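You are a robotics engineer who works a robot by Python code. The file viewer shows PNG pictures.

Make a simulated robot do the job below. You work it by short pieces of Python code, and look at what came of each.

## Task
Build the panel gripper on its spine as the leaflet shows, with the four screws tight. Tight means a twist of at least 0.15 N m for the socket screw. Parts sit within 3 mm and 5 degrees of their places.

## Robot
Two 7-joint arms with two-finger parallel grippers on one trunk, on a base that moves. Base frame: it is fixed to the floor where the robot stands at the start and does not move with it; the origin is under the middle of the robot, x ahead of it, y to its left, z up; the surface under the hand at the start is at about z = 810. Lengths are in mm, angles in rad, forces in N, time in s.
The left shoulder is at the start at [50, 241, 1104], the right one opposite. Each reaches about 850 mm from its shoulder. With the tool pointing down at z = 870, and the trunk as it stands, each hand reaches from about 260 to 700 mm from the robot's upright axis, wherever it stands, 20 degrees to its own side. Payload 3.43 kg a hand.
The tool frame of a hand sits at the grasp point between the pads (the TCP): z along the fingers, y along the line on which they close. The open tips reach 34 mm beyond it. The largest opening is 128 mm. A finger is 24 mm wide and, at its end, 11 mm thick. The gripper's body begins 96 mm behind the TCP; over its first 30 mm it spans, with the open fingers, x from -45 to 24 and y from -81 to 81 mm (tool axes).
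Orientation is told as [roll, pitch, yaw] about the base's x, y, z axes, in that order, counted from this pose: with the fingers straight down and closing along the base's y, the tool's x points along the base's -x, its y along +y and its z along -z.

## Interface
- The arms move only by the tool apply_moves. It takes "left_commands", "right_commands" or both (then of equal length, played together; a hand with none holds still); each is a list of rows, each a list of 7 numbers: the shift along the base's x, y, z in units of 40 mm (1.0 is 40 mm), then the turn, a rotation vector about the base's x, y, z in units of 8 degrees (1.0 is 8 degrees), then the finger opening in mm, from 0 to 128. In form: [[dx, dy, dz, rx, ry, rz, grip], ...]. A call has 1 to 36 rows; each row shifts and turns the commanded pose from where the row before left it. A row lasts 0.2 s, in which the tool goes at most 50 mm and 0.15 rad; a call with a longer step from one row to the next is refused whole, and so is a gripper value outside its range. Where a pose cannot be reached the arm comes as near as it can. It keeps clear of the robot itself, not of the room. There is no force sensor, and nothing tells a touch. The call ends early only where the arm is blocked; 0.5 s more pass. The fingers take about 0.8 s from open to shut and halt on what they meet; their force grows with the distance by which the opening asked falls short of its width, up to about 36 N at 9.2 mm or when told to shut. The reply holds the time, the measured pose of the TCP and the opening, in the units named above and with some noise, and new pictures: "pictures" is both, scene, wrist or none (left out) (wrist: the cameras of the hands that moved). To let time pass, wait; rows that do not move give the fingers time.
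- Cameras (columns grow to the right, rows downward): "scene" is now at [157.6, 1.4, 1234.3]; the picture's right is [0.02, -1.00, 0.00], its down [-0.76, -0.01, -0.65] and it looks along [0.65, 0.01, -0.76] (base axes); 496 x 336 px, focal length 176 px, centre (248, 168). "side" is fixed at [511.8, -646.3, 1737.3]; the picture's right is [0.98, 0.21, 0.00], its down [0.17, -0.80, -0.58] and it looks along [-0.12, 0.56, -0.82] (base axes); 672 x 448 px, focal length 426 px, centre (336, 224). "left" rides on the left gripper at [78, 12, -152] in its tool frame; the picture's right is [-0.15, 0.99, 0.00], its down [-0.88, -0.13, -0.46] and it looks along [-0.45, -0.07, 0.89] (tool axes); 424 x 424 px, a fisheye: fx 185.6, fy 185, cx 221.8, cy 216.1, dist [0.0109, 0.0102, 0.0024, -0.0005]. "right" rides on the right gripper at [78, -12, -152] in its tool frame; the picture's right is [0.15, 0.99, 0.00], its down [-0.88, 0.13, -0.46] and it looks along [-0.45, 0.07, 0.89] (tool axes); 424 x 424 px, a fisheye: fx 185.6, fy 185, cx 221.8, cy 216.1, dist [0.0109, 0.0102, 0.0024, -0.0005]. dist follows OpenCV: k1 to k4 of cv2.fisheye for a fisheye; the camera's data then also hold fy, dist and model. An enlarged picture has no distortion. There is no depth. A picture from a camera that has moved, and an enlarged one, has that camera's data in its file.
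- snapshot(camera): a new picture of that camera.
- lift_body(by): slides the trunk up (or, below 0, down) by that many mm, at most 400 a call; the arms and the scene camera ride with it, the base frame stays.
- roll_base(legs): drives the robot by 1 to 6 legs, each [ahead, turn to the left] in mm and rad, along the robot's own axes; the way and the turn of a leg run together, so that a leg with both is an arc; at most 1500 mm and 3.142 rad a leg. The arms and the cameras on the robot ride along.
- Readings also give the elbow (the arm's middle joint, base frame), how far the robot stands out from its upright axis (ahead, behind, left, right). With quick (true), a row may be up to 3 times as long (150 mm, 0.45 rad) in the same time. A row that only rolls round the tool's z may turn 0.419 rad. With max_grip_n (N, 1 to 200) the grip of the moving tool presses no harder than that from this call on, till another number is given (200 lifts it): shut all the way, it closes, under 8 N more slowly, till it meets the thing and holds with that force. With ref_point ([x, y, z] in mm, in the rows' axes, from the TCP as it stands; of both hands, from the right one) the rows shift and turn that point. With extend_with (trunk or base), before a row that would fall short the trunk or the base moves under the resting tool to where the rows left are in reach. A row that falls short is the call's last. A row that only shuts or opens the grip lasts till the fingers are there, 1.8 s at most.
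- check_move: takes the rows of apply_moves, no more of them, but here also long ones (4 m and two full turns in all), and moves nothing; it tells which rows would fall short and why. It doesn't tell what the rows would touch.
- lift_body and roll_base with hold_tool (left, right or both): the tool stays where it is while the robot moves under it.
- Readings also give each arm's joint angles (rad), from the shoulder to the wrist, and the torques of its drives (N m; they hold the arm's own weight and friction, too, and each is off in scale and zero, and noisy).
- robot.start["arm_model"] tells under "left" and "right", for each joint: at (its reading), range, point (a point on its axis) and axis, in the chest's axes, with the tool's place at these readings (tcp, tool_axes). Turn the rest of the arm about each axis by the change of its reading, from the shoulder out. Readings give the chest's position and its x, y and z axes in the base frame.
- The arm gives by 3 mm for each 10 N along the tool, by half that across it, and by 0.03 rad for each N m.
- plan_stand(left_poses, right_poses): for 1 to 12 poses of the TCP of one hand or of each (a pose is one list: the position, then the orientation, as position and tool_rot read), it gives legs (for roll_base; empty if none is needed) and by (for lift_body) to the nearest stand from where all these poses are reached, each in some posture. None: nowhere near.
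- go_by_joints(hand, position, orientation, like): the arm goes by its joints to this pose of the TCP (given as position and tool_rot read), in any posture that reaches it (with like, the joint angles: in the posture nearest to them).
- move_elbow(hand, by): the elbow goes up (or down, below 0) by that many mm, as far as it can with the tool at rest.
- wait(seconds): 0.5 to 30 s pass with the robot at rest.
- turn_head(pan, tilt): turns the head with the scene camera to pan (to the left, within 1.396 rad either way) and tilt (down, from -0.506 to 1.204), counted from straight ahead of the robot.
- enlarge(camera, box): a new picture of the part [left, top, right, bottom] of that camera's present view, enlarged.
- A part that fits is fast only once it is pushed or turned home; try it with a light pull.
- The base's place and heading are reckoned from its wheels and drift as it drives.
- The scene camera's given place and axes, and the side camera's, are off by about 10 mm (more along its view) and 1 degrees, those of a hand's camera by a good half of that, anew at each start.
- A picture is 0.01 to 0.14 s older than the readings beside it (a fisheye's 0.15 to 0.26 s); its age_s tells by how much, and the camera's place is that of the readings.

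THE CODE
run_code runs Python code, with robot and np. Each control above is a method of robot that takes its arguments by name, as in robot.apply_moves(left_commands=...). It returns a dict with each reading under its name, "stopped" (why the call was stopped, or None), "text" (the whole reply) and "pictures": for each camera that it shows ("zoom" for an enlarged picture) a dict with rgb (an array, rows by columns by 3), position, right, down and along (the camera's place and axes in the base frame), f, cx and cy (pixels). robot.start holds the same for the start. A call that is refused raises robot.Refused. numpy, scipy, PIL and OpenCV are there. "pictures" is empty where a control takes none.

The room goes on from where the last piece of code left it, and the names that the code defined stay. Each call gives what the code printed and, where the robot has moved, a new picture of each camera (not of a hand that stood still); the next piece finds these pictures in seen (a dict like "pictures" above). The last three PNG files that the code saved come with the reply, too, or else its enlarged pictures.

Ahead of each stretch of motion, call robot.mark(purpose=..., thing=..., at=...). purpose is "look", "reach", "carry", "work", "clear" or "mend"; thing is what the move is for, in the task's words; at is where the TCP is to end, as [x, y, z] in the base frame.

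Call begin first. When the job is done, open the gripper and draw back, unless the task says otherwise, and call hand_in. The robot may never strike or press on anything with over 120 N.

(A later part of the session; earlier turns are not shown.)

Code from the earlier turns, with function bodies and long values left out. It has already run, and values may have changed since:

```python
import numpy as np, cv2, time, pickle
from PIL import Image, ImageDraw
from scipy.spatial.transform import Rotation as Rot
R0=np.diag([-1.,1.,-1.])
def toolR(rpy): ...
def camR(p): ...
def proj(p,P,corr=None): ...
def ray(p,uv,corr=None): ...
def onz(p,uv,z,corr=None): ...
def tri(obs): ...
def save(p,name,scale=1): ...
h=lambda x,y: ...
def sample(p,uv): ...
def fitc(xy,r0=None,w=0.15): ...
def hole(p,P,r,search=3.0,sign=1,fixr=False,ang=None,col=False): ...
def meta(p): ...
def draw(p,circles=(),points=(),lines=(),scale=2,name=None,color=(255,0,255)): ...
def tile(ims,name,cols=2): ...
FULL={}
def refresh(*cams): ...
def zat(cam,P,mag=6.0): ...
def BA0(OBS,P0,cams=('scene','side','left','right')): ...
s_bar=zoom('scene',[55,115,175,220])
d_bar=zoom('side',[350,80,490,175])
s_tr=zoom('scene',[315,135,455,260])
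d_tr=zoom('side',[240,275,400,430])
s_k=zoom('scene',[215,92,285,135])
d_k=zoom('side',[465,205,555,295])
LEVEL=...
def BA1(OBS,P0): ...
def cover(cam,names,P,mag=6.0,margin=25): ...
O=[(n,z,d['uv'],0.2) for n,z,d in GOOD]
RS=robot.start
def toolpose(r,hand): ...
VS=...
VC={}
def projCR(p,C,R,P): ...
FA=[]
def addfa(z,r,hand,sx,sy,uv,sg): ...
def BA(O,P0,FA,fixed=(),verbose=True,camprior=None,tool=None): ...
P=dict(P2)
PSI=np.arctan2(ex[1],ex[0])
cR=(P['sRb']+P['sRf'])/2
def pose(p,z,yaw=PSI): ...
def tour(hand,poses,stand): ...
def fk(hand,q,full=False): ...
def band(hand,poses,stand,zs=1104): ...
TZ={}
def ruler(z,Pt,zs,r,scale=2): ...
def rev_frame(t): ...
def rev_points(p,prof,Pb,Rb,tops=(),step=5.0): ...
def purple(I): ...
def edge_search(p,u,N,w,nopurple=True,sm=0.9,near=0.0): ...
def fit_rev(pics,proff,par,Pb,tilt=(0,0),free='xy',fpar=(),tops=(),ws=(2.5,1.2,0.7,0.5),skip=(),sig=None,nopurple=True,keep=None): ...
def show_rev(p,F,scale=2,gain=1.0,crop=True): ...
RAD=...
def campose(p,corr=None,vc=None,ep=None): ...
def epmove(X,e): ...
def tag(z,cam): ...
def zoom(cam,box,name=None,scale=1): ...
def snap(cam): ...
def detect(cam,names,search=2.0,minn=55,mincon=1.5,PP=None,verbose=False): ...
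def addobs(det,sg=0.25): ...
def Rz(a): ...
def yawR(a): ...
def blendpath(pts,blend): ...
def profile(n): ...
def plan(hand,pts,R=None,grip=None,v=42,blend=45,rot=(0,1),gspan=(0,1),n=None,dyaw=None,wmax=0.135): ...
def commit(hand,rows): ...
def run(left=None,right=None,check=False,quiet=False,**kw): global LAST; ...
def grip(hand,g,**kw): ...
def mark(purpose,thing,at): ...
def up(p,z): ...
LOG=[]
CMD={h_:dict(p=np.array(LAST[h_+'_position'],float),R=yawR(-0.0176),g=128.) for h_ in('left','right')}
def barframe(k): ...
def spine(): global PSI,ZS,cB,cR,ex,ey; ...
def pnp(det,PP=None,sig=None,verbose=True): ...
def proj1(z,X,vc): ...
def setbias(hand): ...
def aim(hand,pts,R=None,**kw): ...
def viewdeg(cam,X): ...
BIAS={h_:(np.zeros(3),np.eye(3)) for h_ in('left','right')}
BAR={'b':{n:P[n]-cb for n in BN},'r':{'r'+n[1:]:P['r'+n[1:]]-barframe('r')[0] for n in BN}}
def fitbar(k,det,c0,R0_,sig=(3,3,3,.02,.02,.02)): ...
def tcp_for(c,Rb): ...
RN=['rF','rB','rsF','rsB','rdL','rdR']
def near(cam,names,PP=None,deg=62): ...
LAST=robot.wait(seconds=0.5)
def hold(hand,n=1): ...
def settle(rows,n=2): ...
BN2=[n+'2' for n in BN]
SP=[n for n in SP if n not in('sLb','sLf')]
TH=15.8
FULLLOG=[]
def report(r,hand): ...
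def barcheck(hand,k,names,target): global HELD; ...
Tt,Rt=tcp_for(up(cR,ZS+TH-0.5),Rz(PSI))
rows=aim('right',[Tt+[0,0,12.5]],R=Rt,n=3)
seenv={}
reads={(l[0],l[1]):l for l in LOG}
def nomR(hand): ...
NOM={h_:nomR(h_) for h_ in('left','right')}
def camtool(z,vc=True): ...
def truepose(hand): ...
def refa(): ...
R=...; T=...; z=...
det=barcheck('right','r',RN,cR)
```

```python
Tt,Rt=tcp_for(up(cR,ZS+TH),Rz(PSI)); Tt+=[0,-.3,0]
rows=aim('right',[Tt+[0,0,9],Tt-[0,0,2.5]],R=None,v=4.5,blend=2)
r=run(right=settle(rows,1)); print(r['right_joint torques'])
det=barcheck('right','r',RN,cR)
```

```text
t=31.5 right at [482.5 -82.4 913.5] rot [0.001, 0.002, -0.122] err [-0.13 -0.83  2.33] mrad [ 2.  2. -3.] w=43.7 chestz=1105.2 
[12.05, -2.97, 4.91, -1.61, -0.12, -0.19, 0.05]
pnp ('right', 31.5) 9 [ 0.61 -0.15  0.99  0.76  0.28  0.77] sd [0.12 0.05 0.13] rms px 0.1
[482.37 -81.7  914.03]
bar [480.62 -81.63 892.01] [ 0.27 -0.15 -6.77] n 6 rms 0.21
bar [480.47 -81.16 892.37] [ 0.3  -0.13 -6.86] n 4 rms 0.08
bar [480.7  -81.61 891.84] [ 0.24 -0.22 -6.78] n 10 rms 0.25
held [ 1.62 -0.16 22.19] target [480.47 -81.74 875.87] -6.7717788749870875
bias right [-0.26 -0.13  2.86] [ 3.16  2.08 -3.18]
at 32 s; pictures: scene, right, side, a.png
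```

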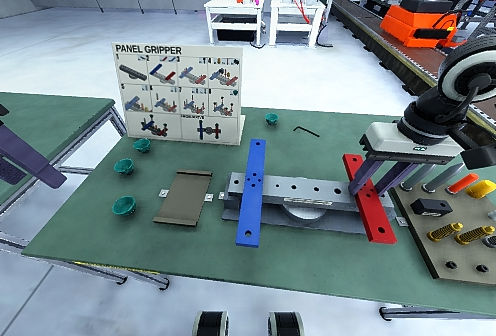

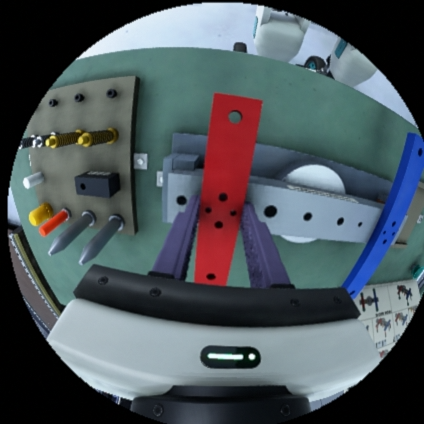

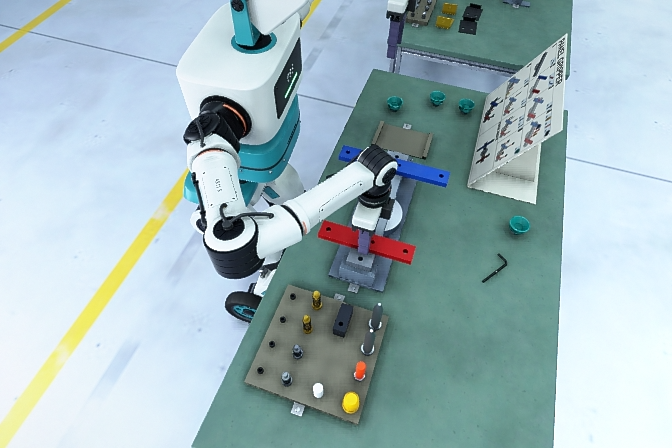

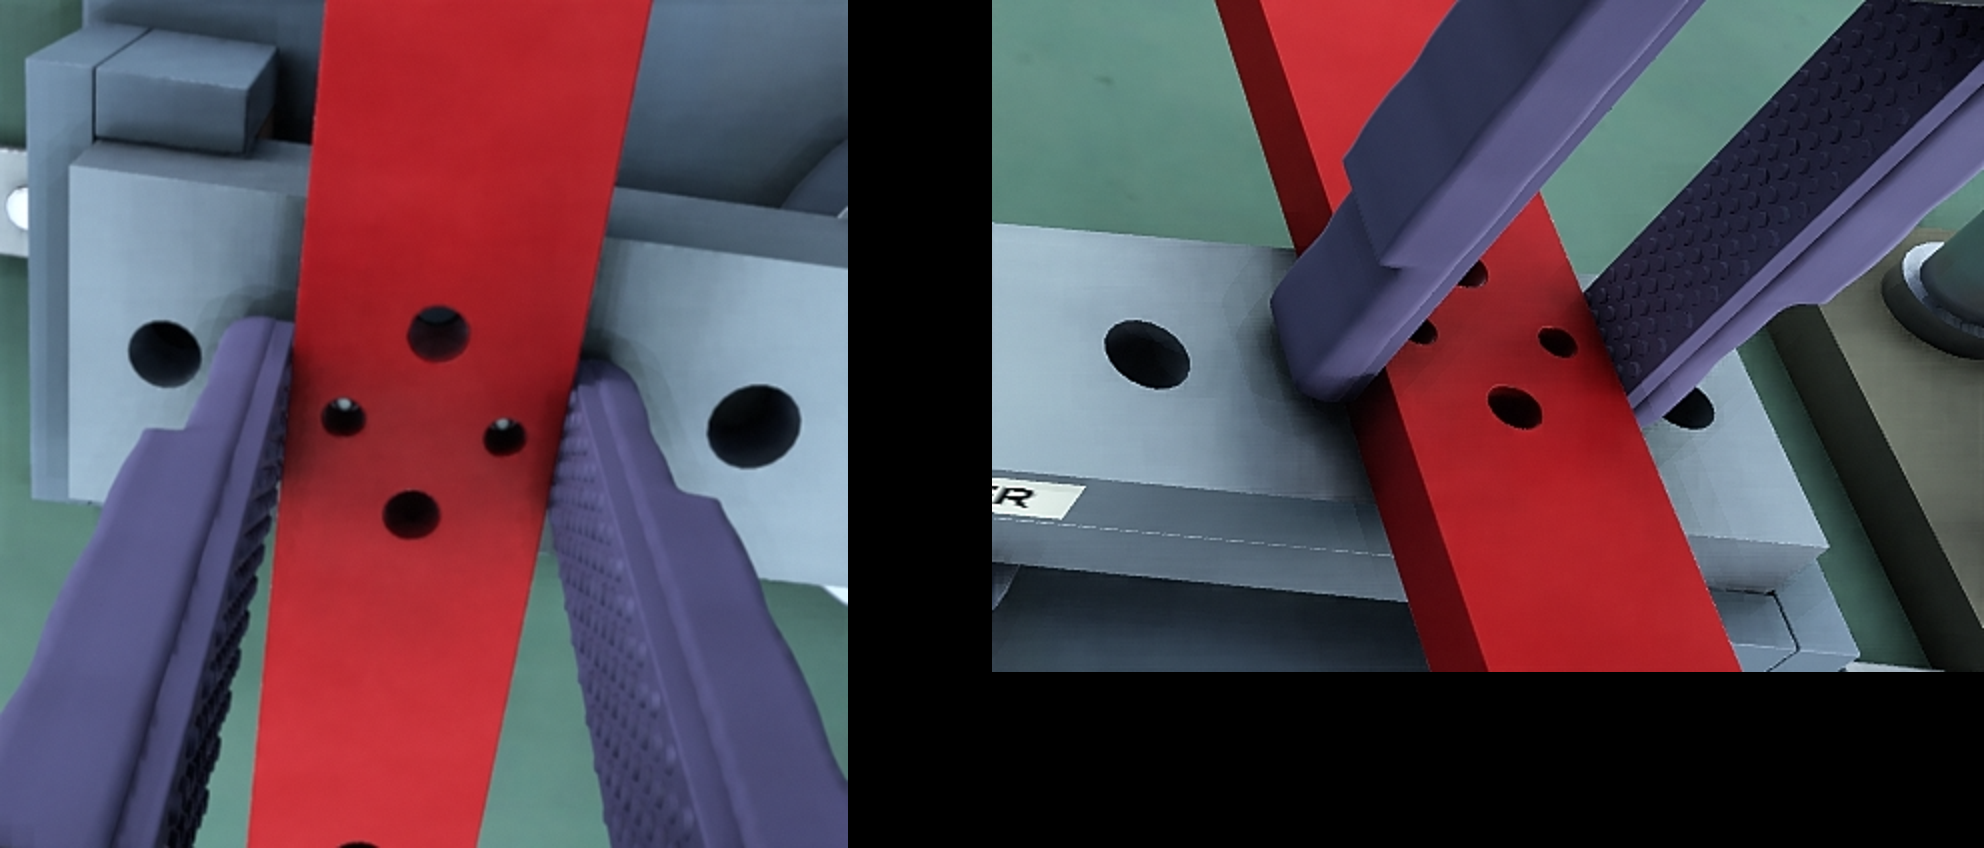

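```python
addobs(det); print([l for l in LAST['text'].split('\n') if 'allow' in l])
mark('clear','red bar',CMD['right']['p']+[0,0,50])
r=grip('right',56)
BIAS['right']=(np.array([-.5,0,0]),np.eye(3))
hov=up(P['sc1'],P['sc1'][2]+34+14)
mark('reach','socket screw',up(P['sc1'],P['sc1'][2]+25))
rows=aim('right',[up(CMD['right']['p'],965),up(hov,965),hov],R=yawR(PSI),grip=26,blend=35,gspan=(.3,1),v=38)
r=run(right=settle(rows),check=True); print(r['right_joint angles'],[l for l in LAST['text'].split('\n') if 'allow' in l])
for n in RN: P[n+'2']=up(cR,ZS+TH)+Rz(PSI)@BAR['r'][n]; RAD[n+'2']=RAD[n]
RN2=[n+'2' for n in RN]; LEVEL['b2']=BN2+RN2; SP=[n for n in SP if n not in('sRb','sRf')]
refresh('right','scene','side','left')
for cam in('scene','side','right'):
    det,cv=detect(cam,near(cam,SP+RN2+BN2+['vacH'],deg=66),search=2.5); addobs(det); print(cam,[d[0] for d in det])
B=BA(O,P,FA); spine()
print([P[n] for n in RN2],cR)
save(zat('right',P['sc1'],2),'a.png',2)
```

```text
["right joints allow a turn about the tool's z of: [5.061, -0.873]"]
t=32.3 right at [482.8 -83.  911.8] rot [0.001, 0.002, -0.122] err [ 0.17 -1.43  0.63] mrad [ 2.  2. -3.] w=55.3 chestz=1105.1 
t=35.2 right at [ 338.3 -230.5  877.4] rot [0.002, 0.0, -0.122] err [ 0.58 -0.62  0.25] mrad [ 2. -0. -4.] w=25.4 chestz=1102.1 
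[1.995, 1.864, -1.878, 2.342, -1.585, 1.724, -2.539] ["right joints allow a turn about the tool's z of: [5.411, -0.349]"]
scene ['endL', 'bdL2', 'bsF2', 'bsB2', 'bdR2', 'v1', 'v2', 'bF2', 'bB2', 'org', 'yel', 'rB2', 'rdL2', 'rsB2', 'rsF2', 'rdR2', 'rF2', 'endR', 'vacH']
side ['bF2', 'endL', 'bdL2', 'bsF2', 'bsB2', 'bdR2', 'v1', 'v2', 'bB2', 'org', 'yel', 'rF2', 'rdL2', 'rsF2', 'rsB2', 'rdR2', 'rB2', 'endR', 'vacH']
right ['rF2', 'org', 'v2', 'v1']
scene [ -2.65 -10.1   10.07] [-0.63  0.45  0.29] +- [0.26 0.83 0.81 0.02 0.03 0.03]
side [-1.32 -9.64  4.9 ] [-0.12  0.66 -0.14] +- [1.08 0.63 0.91 0.02 0.03 0.04]
left [-4.61 -6.09  1.31] [-0.26 -0.7  -0.16] +- [0.3  0.88 0.81 0.06 0.05 0.06]
right [ 0.95 -6.31 -1.07] [ 0.22 -0.03  0.42] +- [0.28 0.88 0.8  0.05 0.05 0.05]
finger [11.6   0.13  0.64 33.92] rms 0.3277971785972686 fa 0.6070202657020431 it 3
[array([386.37, -70.28, 891.47]), array([574.82, -93.02, 891.49]), array([464.74, -79.75, 891.49]), array([496.47, -83.56, 891.51]), array([482.14, -68.75, 891.5 ]), array([479.06, -94.54, 891.5 ])] [480.3  -81.86 875.66]
at 35 s; pictures: scene, right, side, a.png
```

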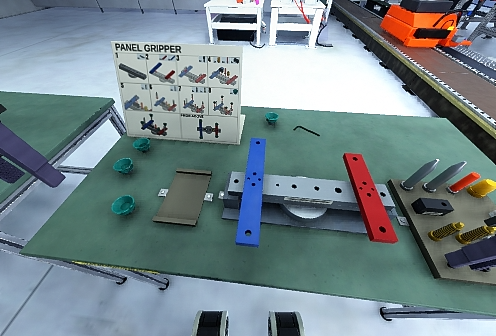

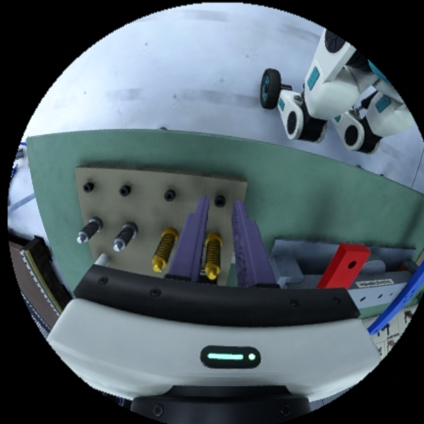

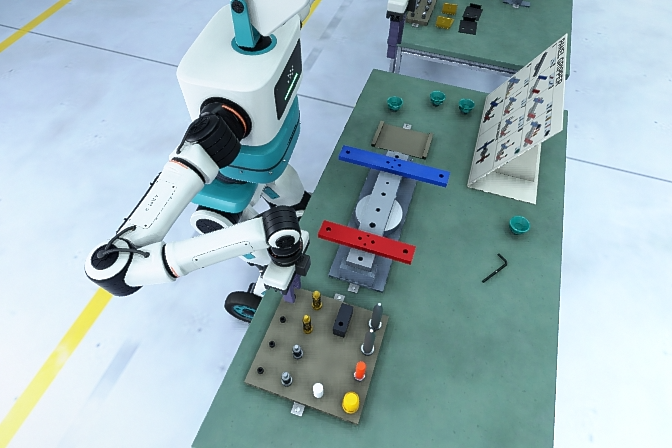

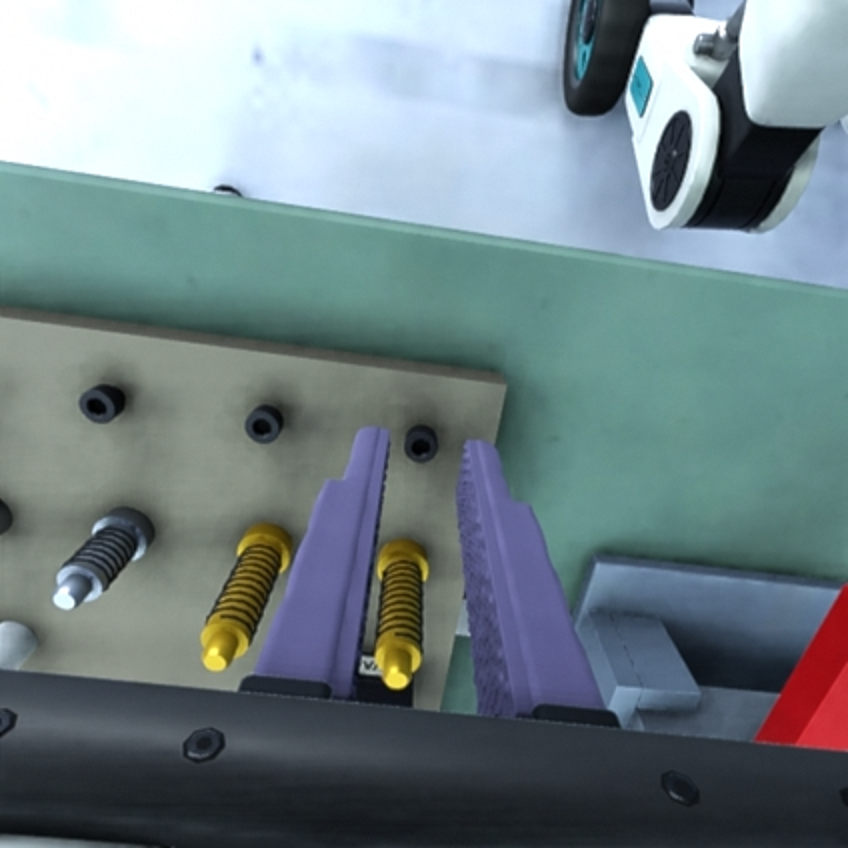

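```python
KIND={'sc1':'sc','sc2':'sc','sc3':'sc','sc4':'sc'}
TOPR={'g1':3.65,'g2':3.65,'w1':3.65,'w2':3.65,'pin1':3.0,'pin2':3.0,'yelT':10.95,'cup1':25.7,'cup2':25.7,'cup3':25.7,'cup4':25.7}
RAD.update(TOPR); RAD.update({k:6.45 for k in KIND})
scprof=lambda a:[(6.45,-8),(6.45,0)]
def detect1(z,n,X,search):
    if n in KIND:
        F=fit_rev([z],scprof,[],X,free='xy',tops=(1,),ws=(max(search,1.3),1.2,.6,.45),nopurple=False)
        ok=F['N'] and F['N'][0]>15 and F['n'][0]>0.72*F['N'][0]
        return dict(P=F['P'],uv=proj(z,F['P']),r=RAD[n],n=F['n'][0] if F['N'] else 0,con=F['rms'][0] if F['N'] and F['rms'][0] else 9,F=F),ok
    if n in TOPR:
        d=hole(z,X,RAD[n],search=search if not n.startswith('cup') else 0,sign=-1,col=True)
        return d,d is not None and d['n']>=45 and abs(d['r']-RAD[n])<0.35
    d=hole(z,X,RAD[n],search=search)
    return d,d is not None and d['n']>=55 and d['con']>1.5 and abs(d['r']-RAD[n])<0.35
def detect(cam,names,search=2.0,PP=None,verbose=False):
    PP=P if PP is None else PP
    out=[]; cv=cover(cam,names,PP)
    for z,g in cv:
        for n in g:
            d,ok=detect1(z,n,PP[n],search)
            if verbose and d: print(cam,n,(d['P']-PP[n])[:2],round(d['r'],2),d['n'],round(d['con'],2),ok)
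            if ok: out.append((n,z,d))
    return out,cv
def showdet(det,name,cols=6,half=40):
    ims=[]
    for n,z,d in det:
        im=draw(z,circles=[(d['P'],d['r'])],scale=3); u=d['uv']*3; im=im.crop([int(u[0]-half*3),int(u[1]-half*3),int(u[0]+half*3),int(u[1]+half*3)]); ImageDraw.Draw(im).text((3,3),z['cam']+' '+n,fill=(255,255,255)); ims.append(im)
    tile(ims,name,cols)
TR=['sc1','sc2','sc3','sc4','g1','g2','w1','w2','pin1','pin2','yelT']
al=[]
for key,ns in [('sc1',['sc1','sc2']),('g1',['g1','g2']),('w1',['w1','w2']),('pin1',['pin1','pin2']),('yelT',['yelT']),('cup1',['cup1'])]:
    for n in ns:
        z=TZ[key,'scene']; d,ok=detect1(z,n,P[n],1.5); print('old',n,d and (d['P']-P[n],d['r'],d['n']),ok)
        if ok: al.append((n,z,d))
for cam,ns in[('side',TR[1:]+['cup1','cup2','cup3','cup4']),('scene',['g1','g2','pin1','pin2','cup1','cup2','cup3','cup4']),('right',['sc1','sc2','sc3','sc4','g1','g2','w1','w2'])]:
    det,cv=detect(cam,ns,search=2,verbose=True); al+=det
showdet(al,'a.png',8)
```

```text
old sc1 (array([-0.  , -1.09,  0.  ]), 6.45, 27) True
old sc2 (array([-0.06, -1.09,  0.  ]), 6.45, 24) True
old g1 (array([ 0.39, -1.56,  0.  ]), np.float64(3.6427529145573394), 66) True
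old g2 (array([ 0.15, -1.5 ,  0.  ]), np.float64(3.6106406069209362), 63) True
old w1 (array([-0.44, -1.26,  0.  ]), np.float64(3.6392933172497024), 63) True
old w2 (array([ 0.06, -1.45,  0.  ]), np.float64(3.651566705272874), 60) True
old pin1 (array([ 0.06, -0.44,  0.  ]), np.float64(3.0140062250594815), 62) True
old pin2 (array([ 0.3 , -0.55,  0.  ]), np.float64(3.0043396424670776), 68) True
old yelT (array([ 0.48, -0.89,  0.  ]), np.float64(11.021349406542074), 55) True
old cup1 (array([0.59, 0.16, 0.  ]), np.float64(25.806964682395062), 60) True
side cup2 [-0.06  0.49] 25.87 63 3.02 True
side cup1 [0.13 0.46] 25.87 58 2.49 True
side cup3 [-0.15  0.35] 25.9 58 3.39 True
side cup4 [-0.06  0.63] 25.86 68 4.11 True
side g1 [-0.21 -0.61] 3.65 67 7.78 True
side pin1 [-0.03 -0.22] 3.04 72 19.88 True
side g2 [-0.33 -0.45] 3.62 63 7.84 True
side pin2 [ 0.11 -0.23] 3.06 72 22.99 True
side sc2 [-0.13 -0.52] 6.45 28 0.29 True
side sc3 [-0.19 -0.51] 6.45 30 0.27 True
side w1 [-0.29 -1.19] 3.64 71 14.57 True
side sc4 [-0.48 -0.54] 6.45 33 0.29 True
side w2 [ 0.22 -1.32] 3.62 71 17.45 True
side yelT [-0.    0.11] 10.95 56 3.92 True
scene cup1 [ 0.4  -0.03] 25.79 58 3.71 True
scene cup2 [0.27 0.08] 25.9 62 4.18 True
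scene cup3 [ 0.25 -0.22] 25.91 58 5.26 True
scene cup4 [0.61 0.1 ] 25.83 45 2.15 True
scene pin1 [ 0.08 -0.45] 3.02 68 12.75 True
scene pin2 [ 0.21 -0.56] 3.0 67 9.32 True
scene g1 [ 0.17 -1.99] 3.63 63 10.59 True
right w2 [ 0.08 -2.89] 3.65 63 9.96 True
right w1 [-0.41 -2.34] 3.63 68 9.5 True
right sc4 [-1.65  0.03] 6.45 20 0.9 False
right sc3 [-0.4  -2.09] 6.45 34 0.32 True
right g2 [ 0.55 -2.07] 3.66 69 6.76 True
right sc2 [-0.43 -1.84] 6.45 54 0.33 True
right sc1 [-0.4  -1.55] 6.45 52 0.4 True
right g1 [ 0.72 -1.67] 3.69 58 15.31 True
at 35 s; pictures: a.png
```

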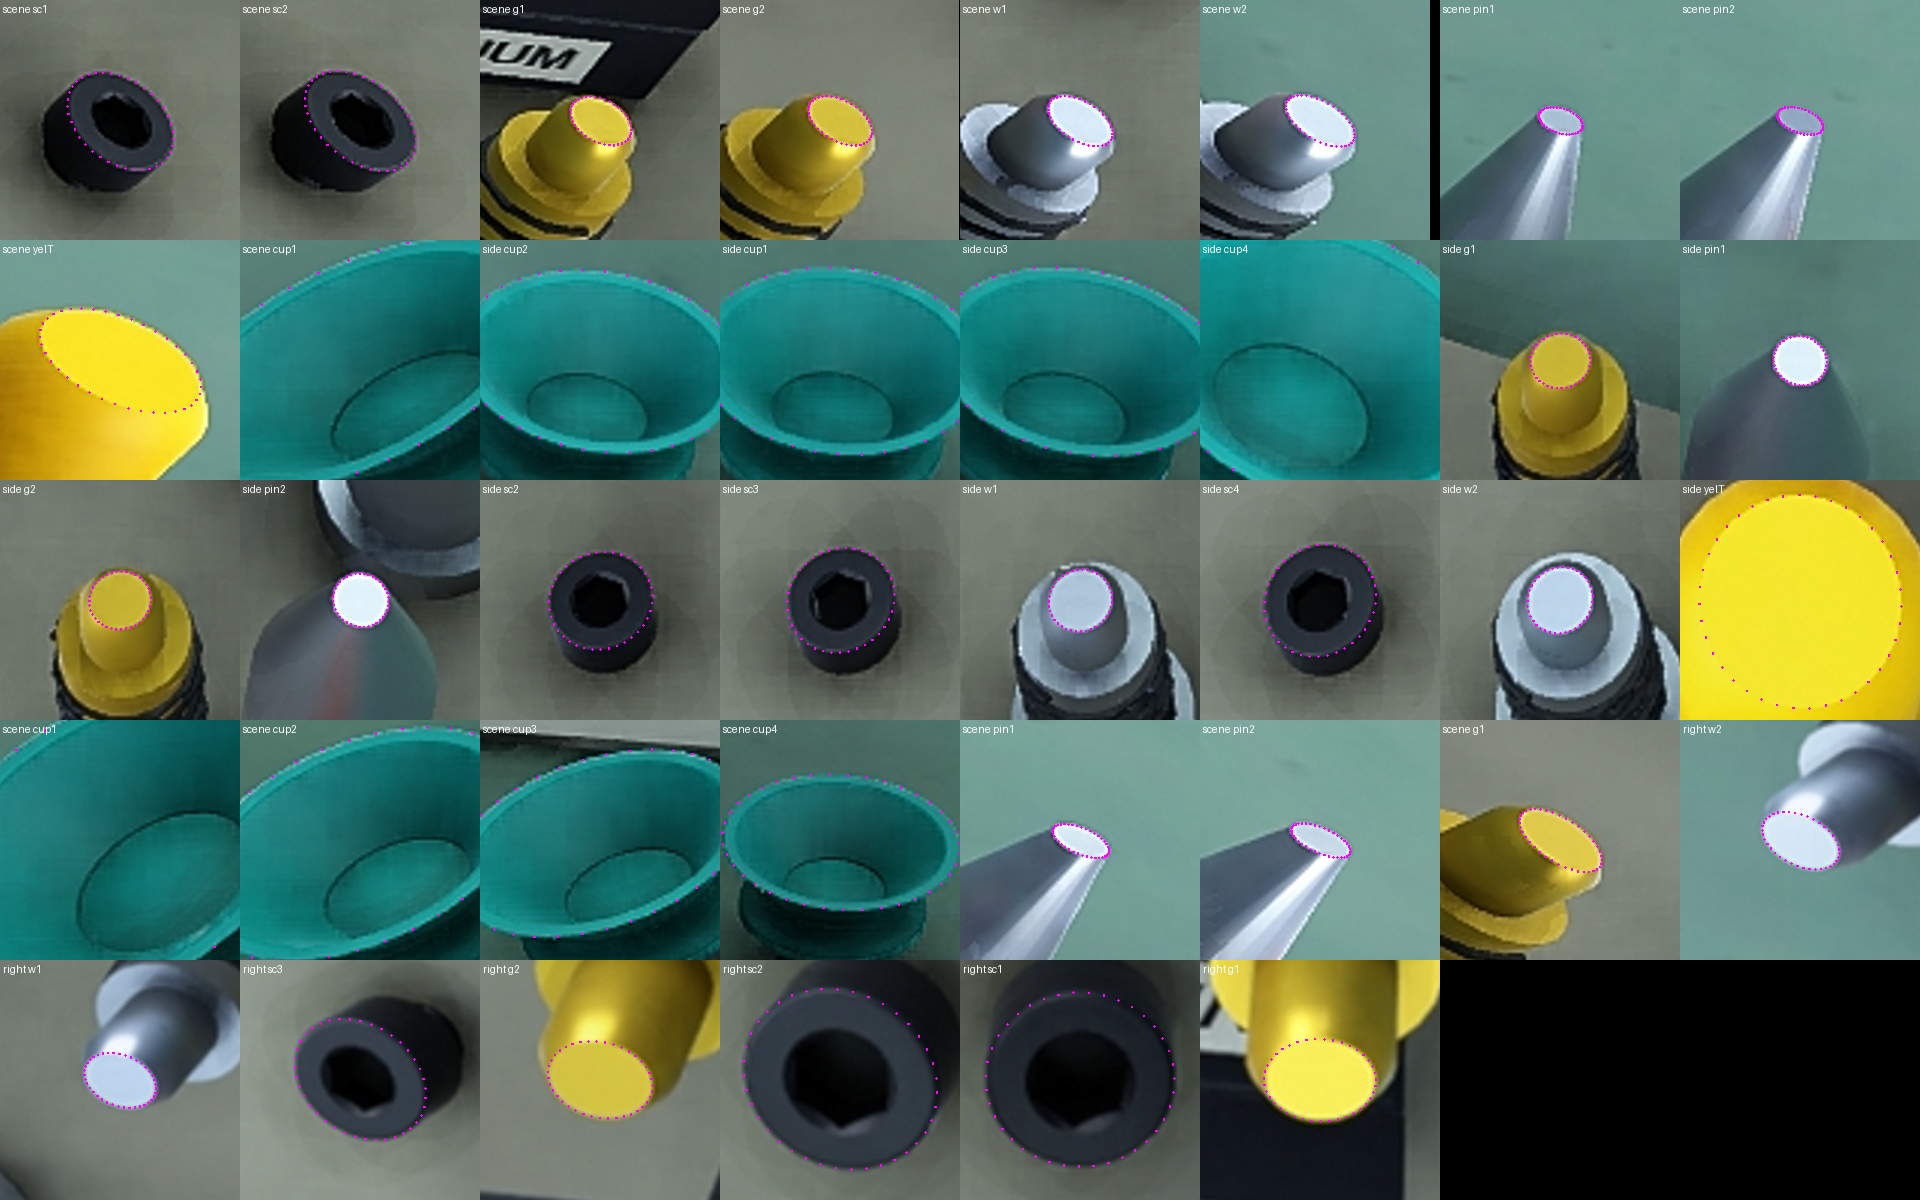

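```python
manual={id(s_tr),id(d_tr),id(s_bar),id(d_bar),id(s_k),id(d_k)}
O=[(n,z,uv,(sg if not(id(z) in manual and (n in KIND or n in TOPR)) else 4.0)) for n,z,uv,sg in O]
z=TZ['sc1','side']; d,ok=detect1(z,'sc1',P['sc1'],1.5); al.append(('sc1',z,d))
addobs(al,0.3); B=BA(O,P,FA); spine()
for n in TR+['cup1','cup4']: print(n,P[n])
T,R=truepose('right'); print(T,R.T@(P['sc1']-T)); setbias('right')
rows=aim('right',[up(P['sc1'],P['sc1'][2]+34+4),up(P['sc1'],P['sc1'][2]+34-9)],R=yawR(PSI),v=9,blend=4,rot=(0,.4))
r=run(right=settle(rows))
refresh('right'); det,cv=detect('right',['sc2','sc3','g1','g2','w1','w2','sc1','rF2'],search=2); pnp(det); T,R=truepose('right'); print(T,R.T@(P['sc1']-T)); setbias('right')
save(zat('right',P['sc1'],6),'a.png',2)
```

```text
scene [ -2.65 -10.03  10.02] [-0.63  0.45  0.29] +- [0.25 0.82 0.81 0.02 0.03 0.03]
side [ -1.37 -10.07   4.21] [-0.14  0.66 -0.13] +- [1.06 0.58 0.87 0.02 0.03 0.04]
left [-4.59 -6.15  1.28] [-0.26 -0.7  -0.16] +- [0.3  0.88 0.81 0.06 0.05 0.06]
right [ 0.97 -6.39 -1.  ] [ 0.21 -0.03  0.42] +- [0.28 0.88 0.8  0.05 0.05 0.05]
finger [11.6   0.19  0.64 33.92] rms 0.29906654020467593 fa 0.6146487455571487 it 2
sc1 [ 336.58 -230.95  829.25]
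sc2 [ 329.46 -290.49  829.25]
sc3 [ 322.38 -349.98  829.26]
sc4 [ 315.27 -409.55  829.25]
g1 [ 396.14 -238.01  888.59]
g2 [ 389.02 -297.57  888.58]
w1 [ 381.92 -357.13  866.58]
w2 [ 374.79 -416.7   866.6 ]
pin1 [ 535.13 -254.66  928.58]
pin2 [ 528.01 -314.19  928.59]
yelT [ 513.75 -433.31  863.62]
cup1 [478.65 504.92 833.8 ]
cup4 [861.2   92.48 833.79]
[ 337.52 -229.83  877.11] [ 0.73 -1.28 47.86]
bias right [-0.2   0.04 -0.04] [ 1.38  1.11 -4.4 ]
t=36.5 right at [ 336.5 -231.3  854. ] rot [0.001, 0.0, -0.115] err [-0.28 -0.3  -0.29] mrad [ 2.  1. -1.] w=25.4 chestz=1102.1 
pnp ('right', 36.5) 5 [ 0.2  -0.17 -0.45  0.1  -0.73 -1.45] sd [0.05 0.09 0.09] rms px 0.11
[ 335.67 -230.68  854.25] [-0.95 -0.21 25.  ]
bias right [-1.12  0.32 -0.04] [3.22 1.36 0.75]
at 37 s; pictures: scene, right, side, a.png
```

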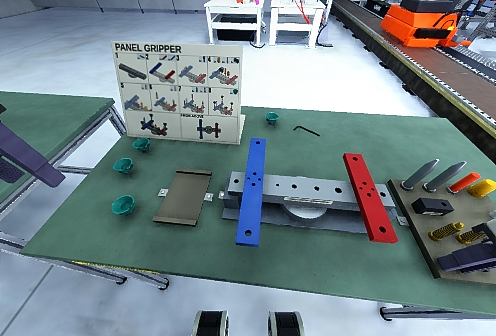

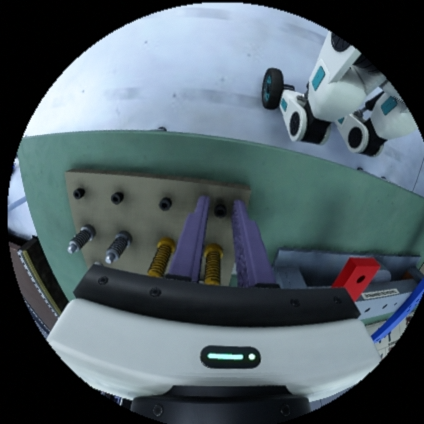

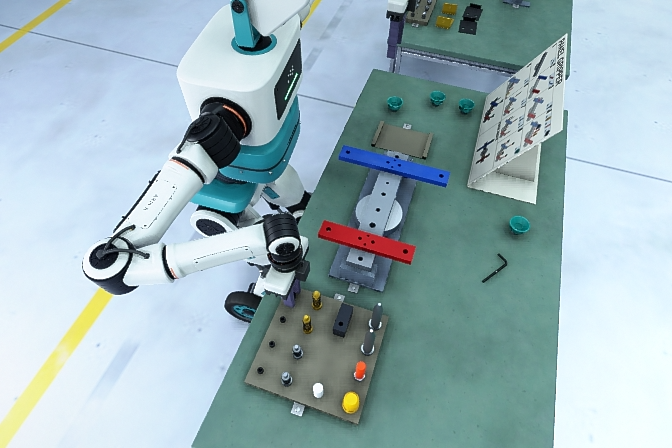

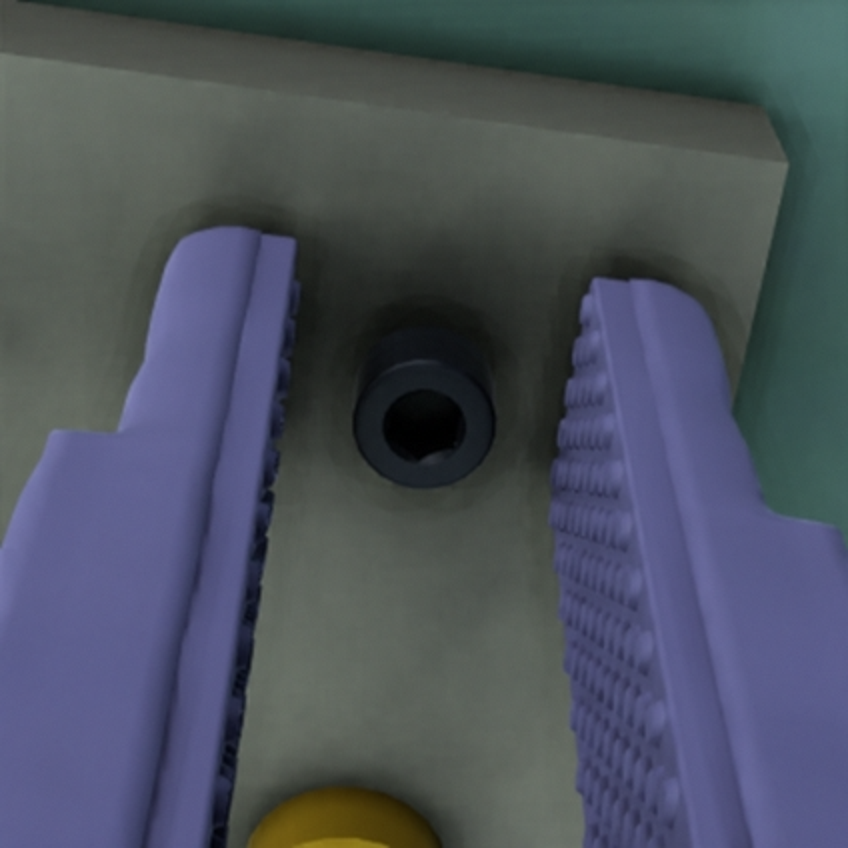

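```python
r=grip('right',0)
H0=np.array([-0.95,0,25.])
tgt=P['rsB2']
R=yawR(PSI); hov=up(tgt,tgt[2]+8+29)-R@H0
mark('carry','socket screw',hov-[0,0,22])
BIAS['right']=(np.array([-.6,0,0]),np.eye(3))
rows=aim('right',[up(CMD['right']['p']+BIAS['right'][0],978),up(hov,978),hov],R=R,blend=45,v=36)
# keep the first 30 mm straight up
print(np.cumsum(np.array(rows)[:,:3],0)*40)
```

```text
t=37.3 right at [ 336.5 -231.3  854. ] rot [0.001, -0.001, -0.115] err [-0.28 -0.3  -0.29] mrad [ 2.  0. -1.] w=11.9 chestz=1102.1 
[[  0.     0.     7.17]
 [  0.     0.    25.38]
 [  0.     0.    54.62]
 [  0.62   0.57  87.66]
 [ 14.09  13.04 113.8 ]
 [ 37.24  34.48 122.89]
 [ 61.51  56.95 123.71]
 [ 85.8   79.43 123.71]
 [110.09 101.92 123.71]
 [134.35 124.37 122.26]
 [152.51 141.19 116.86]
 [159.3  147.47 105.4 ]
 [159.3  147.47  99.16]]
at 37 s; pictures: scene, right, side
```

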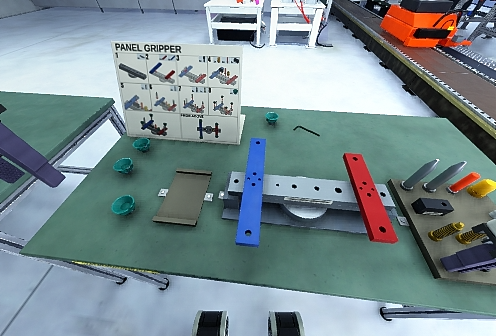

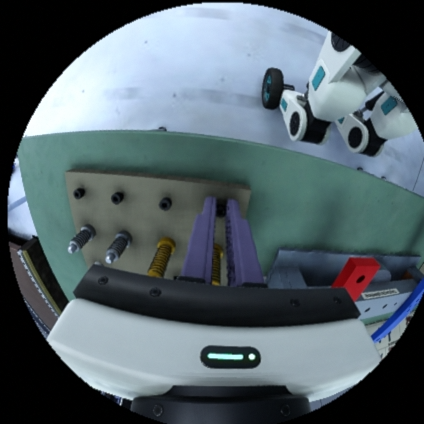

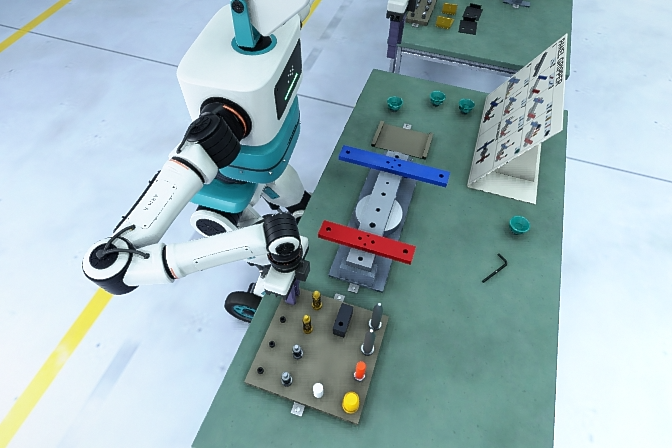

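```python
r=run(right=settle(rows),check=True)
def allow(): return [l for l in LAST['text'].split('\n') if 'allow' in l]
print(allow())
refresh('right','scene','side')
FIX=lambda:SP+RN2+BN2
det,cv=detect('right',near('right',FIX(),deg=64),search=2.5); pnp(det); print([d[0] for d in det]); addobs(det)
ds,cv=detect('scene',['yel','org','rF2','rB2','v2','endR'],search=2.5); pnp(ds,sig=[1,1,1,.002,.002,.002])
T,R=truepose('right'); top=T+R@H0; print(T,top,tgt); setbias('right')
zs=[zat(c,top-[0,0,16],6) for c in('right','scene','side')]
tile([draw(z,circles=[(top,6.45),(top-[0,0,28],4)],scale=2) for z in zs],'a.png')
```

```text
t=40.5 right at [495.8 -84.2 953.9] rot [-0.003, -0.002, -0.122] err [-0.28 -0.67  0.45] mrad [-3. -2. -3.] w=11.9 chestz=1103.2 
["right joints allow a turn about the tool's z of: [5.236, -0.873]"]
pnp ('right', 40.5) 15 [ 0.1  -0.13  0.75  0.18  1.2  -1.04] sd [0.07 0.05 0.13] rms px 0.23
['endR', 'rdR2', 'rsF2', 'rdL2', 'rF2', 'yel', 'org', 'v2', 'v1', 'bdR2', 'bsB2', 'bB2', 'bsF2', 'bdL2', 'bF2']
pnp ('scene', 40.5) 6 [-0.03 -0.05 -0.09 -0.17  0.12  0.07] sd [0.44 0.42 0.39] rms px 0.03
[496.23 -84.41 953.82] [497.17 -84.55 928.82] [496.43 -83.64 891.45]
bias right [ 0.15 -0.88  0.37] [-0.9  -0.04 -5.23]
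at 41 s; pictures: scene, right, side
```

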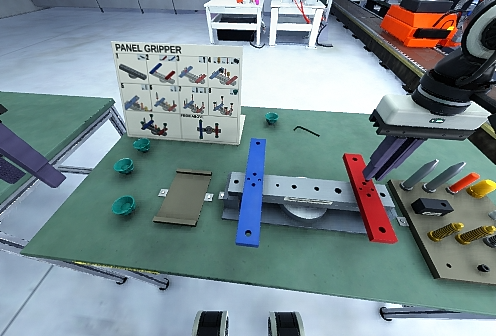

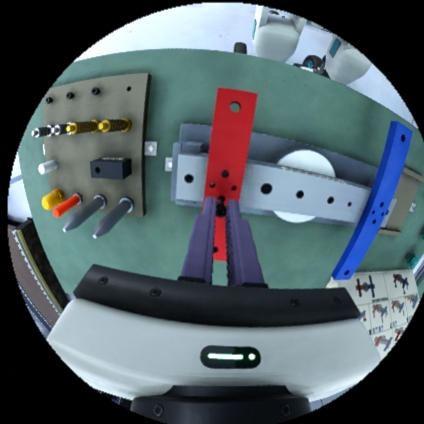

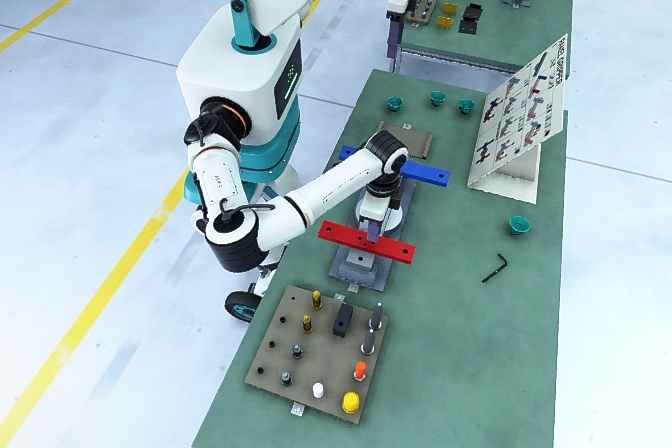

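View /workdir/runs/start0/a.png

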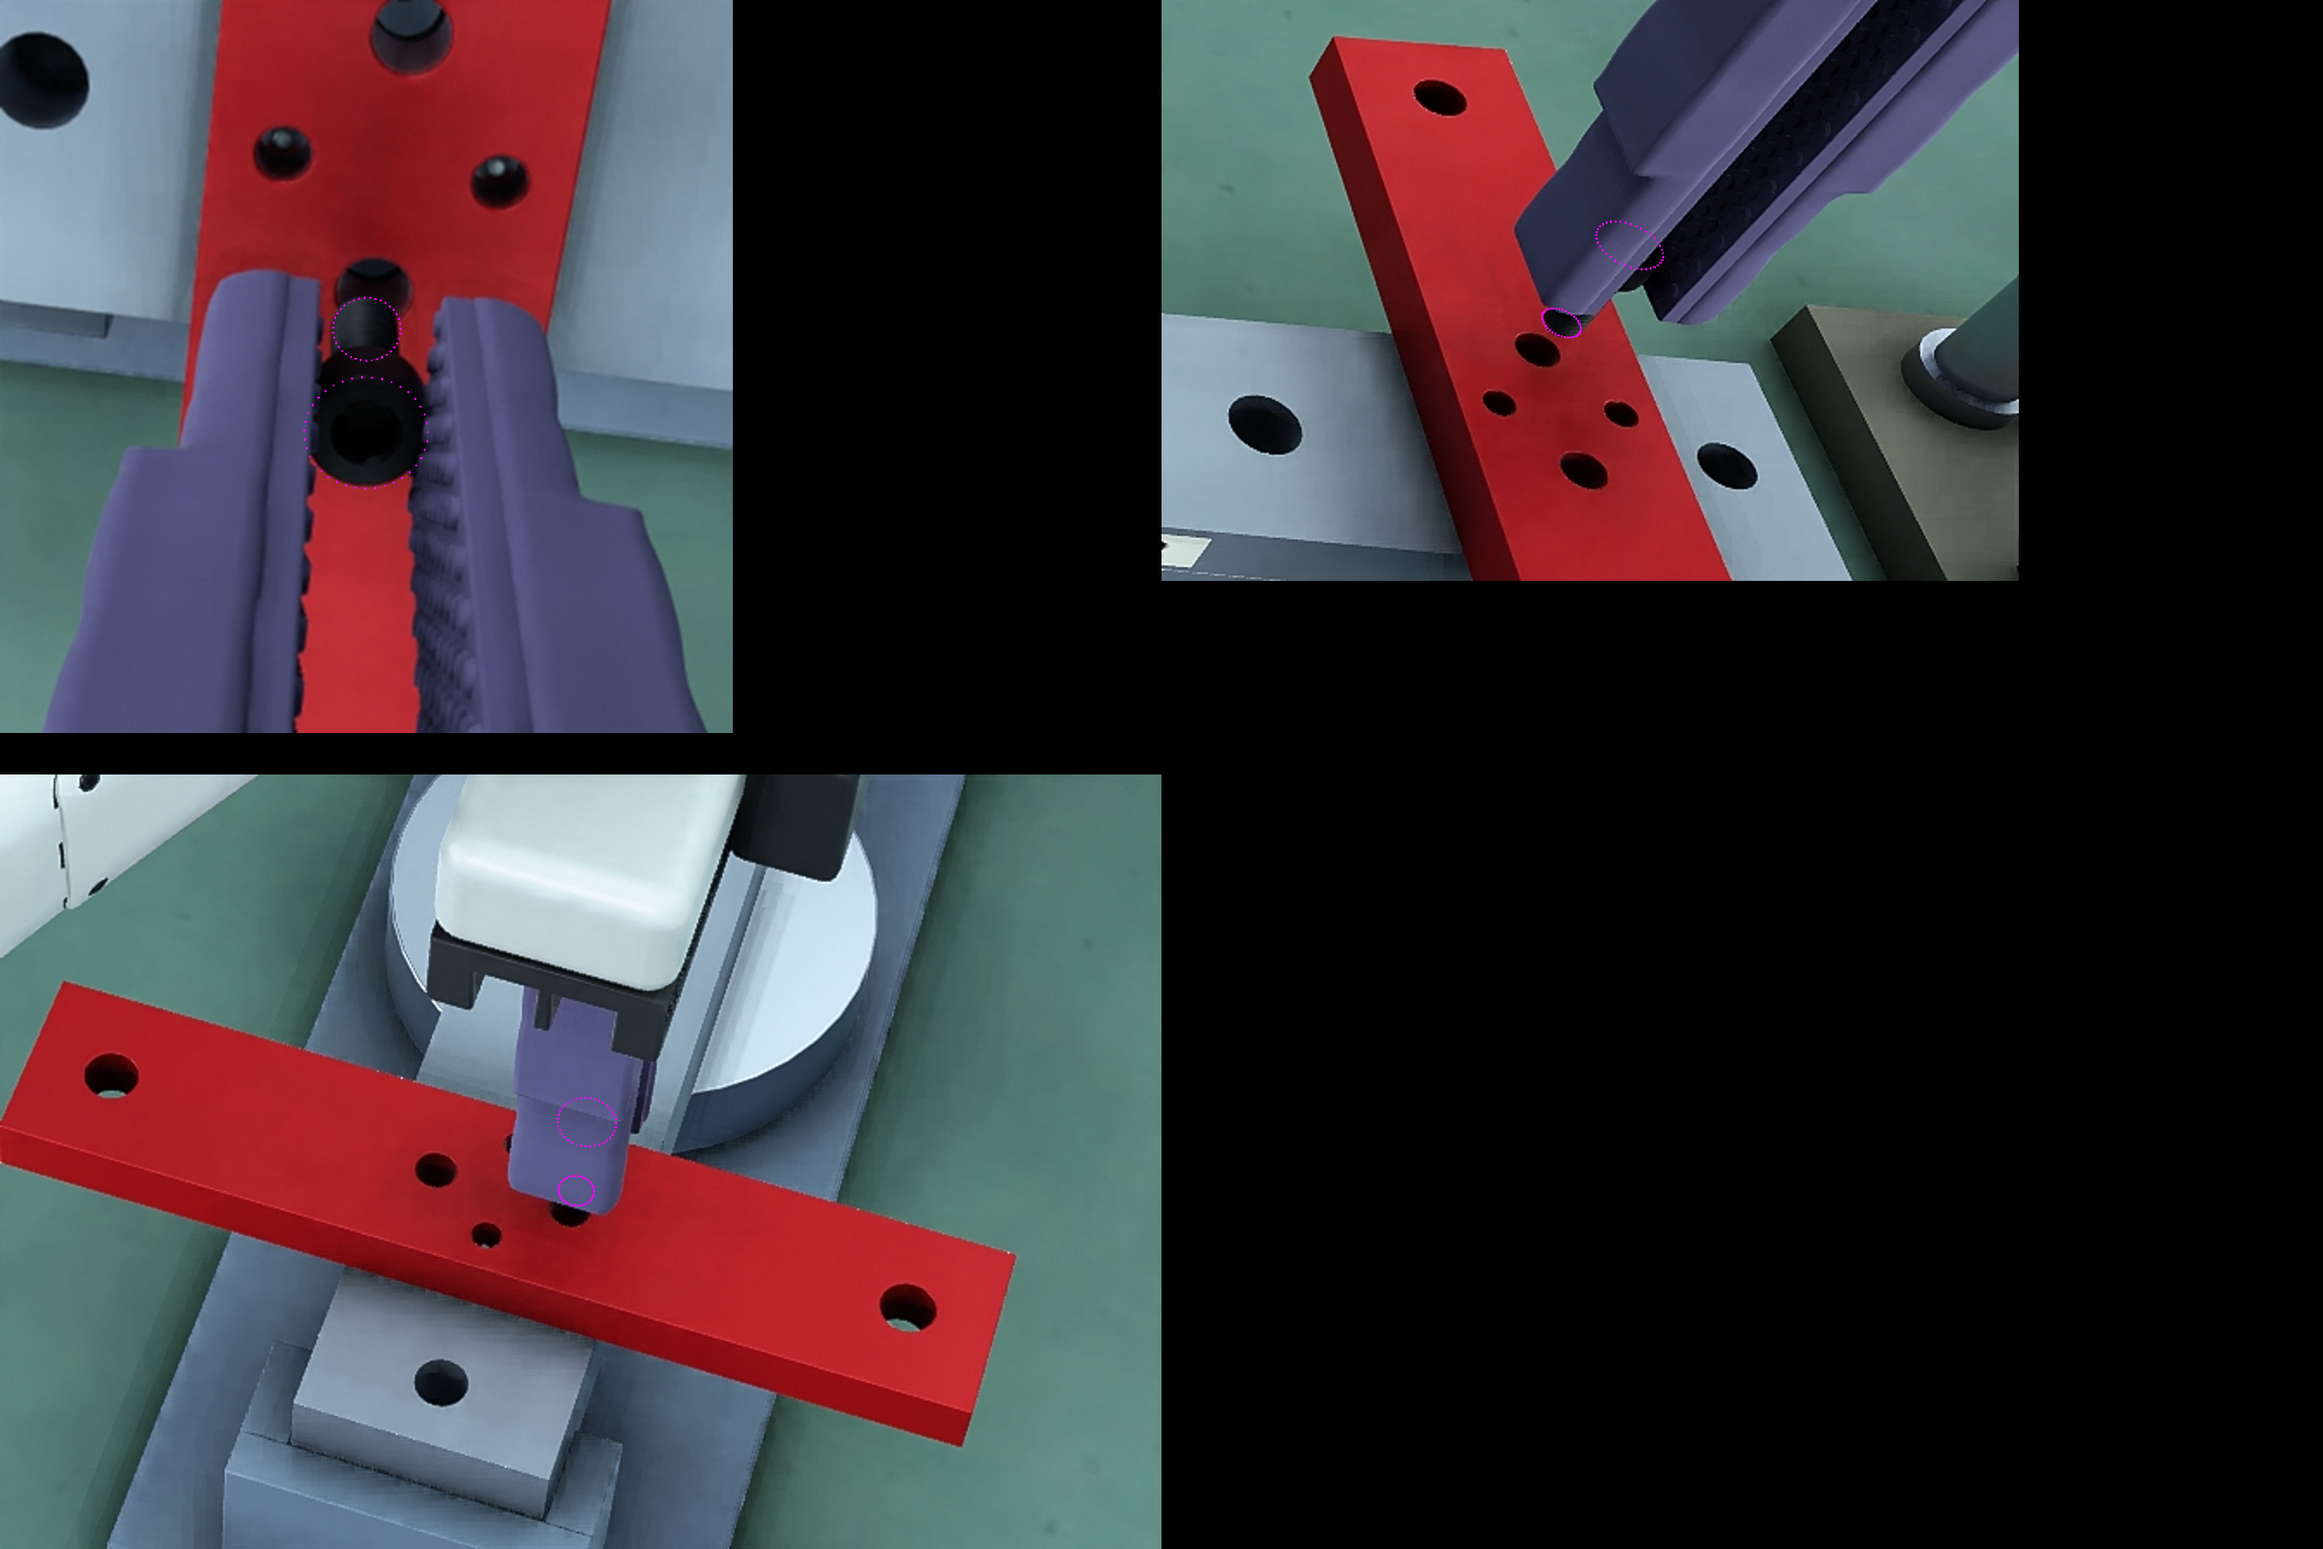

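```python
def locate(hand,names=None,add=False,deg=64,search=2.5,verbose=True):
    refresh(hand); names=FIX() if names is None else names
    det,cv=detect(hand,near(hand,names,deg=deg),search=search); pnp(det,verbose=verbose)
    if add: addobs(det)
    T,R=truepose(hand); c=CMD[hand]; BIAS[hand]=(T-c['p'],R@c['R'].T); BL.append((hand,LAST['time_s'],c['p'].copy(),T,Rot.from_matrix(BIAS[hand][1]).as_rotvec()*1000,np.array(LAST[hand+'_joint angles'])))
    if verbose: print('true',T,np.degrees(Rot.from_matrix(R@R0).as_euler('xyz')),'bias',BIAS[hand][0],BL[-1][4].round(1))
    return T,R
BL=[]
def shift(hand,d,n=3,g=None):
    u=np.diff(profile(n)); return [[*map(float,np.array(d)*k/40),0,0,0,CMD[hand]['g'] if g is None else g] for k in u]
tip=T+R@(H0+[0,0,28]); d=up(tgt,tgt[2]+2)-tip; print(d)
r=run(right=settle(shift('right',d)))
T,R=locate('right',['endR','rdR2','rsF2','rdL2','rF2','yel','org','v2']); tip=T+R@(H0+[0,0,28]); print('tip-tgt',tip-tgt)
refresh('scene')
def look(hand,X,circles=(),cams=None,name='a.png',mag=6):
    ims=[]
    for c in (cams or (hand,'scene')):
        z=zat(c,X,mag); im=draw(z,circles=circles,scale=2); u=np.clip(proj(z,X)*2,330,[im.width-330,im.height-330]); ims.append(im.crop([int(u[0]-330),int(u[1]-330),int(u[0]+330),int(u[1]+330)]))
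    tile(ims,name,3)
look('right',tip,[(T+R@H0,6.45),(tip,4),(tgt,4.65)])
```

```text
[-0.75  0.94 -7.37]
t=41.6 right at [494.9 -83.5 946.1] rot [-0.003, -0.002, -0.122] err [-0.43 -0.91  0.02] mrad [-3. -2. -3.] w=11.9 chestz=1103.2 
pnp ('right', 41.6) 8 [-0.35 -0.13  1.34 -0.32  5.35 -1.69] sd [0.17 0.08 0.14] rms px 0.16
true [496.4  -82.5  947.01] [-0.12  0.21 -7.1 ] bias [1.07 0.1  0.93] [-1.7  4.  -5.1]
tip-tgt [0.71 0.94 2.56]
at 42 s; pictures: scene, right, side, a.png
```

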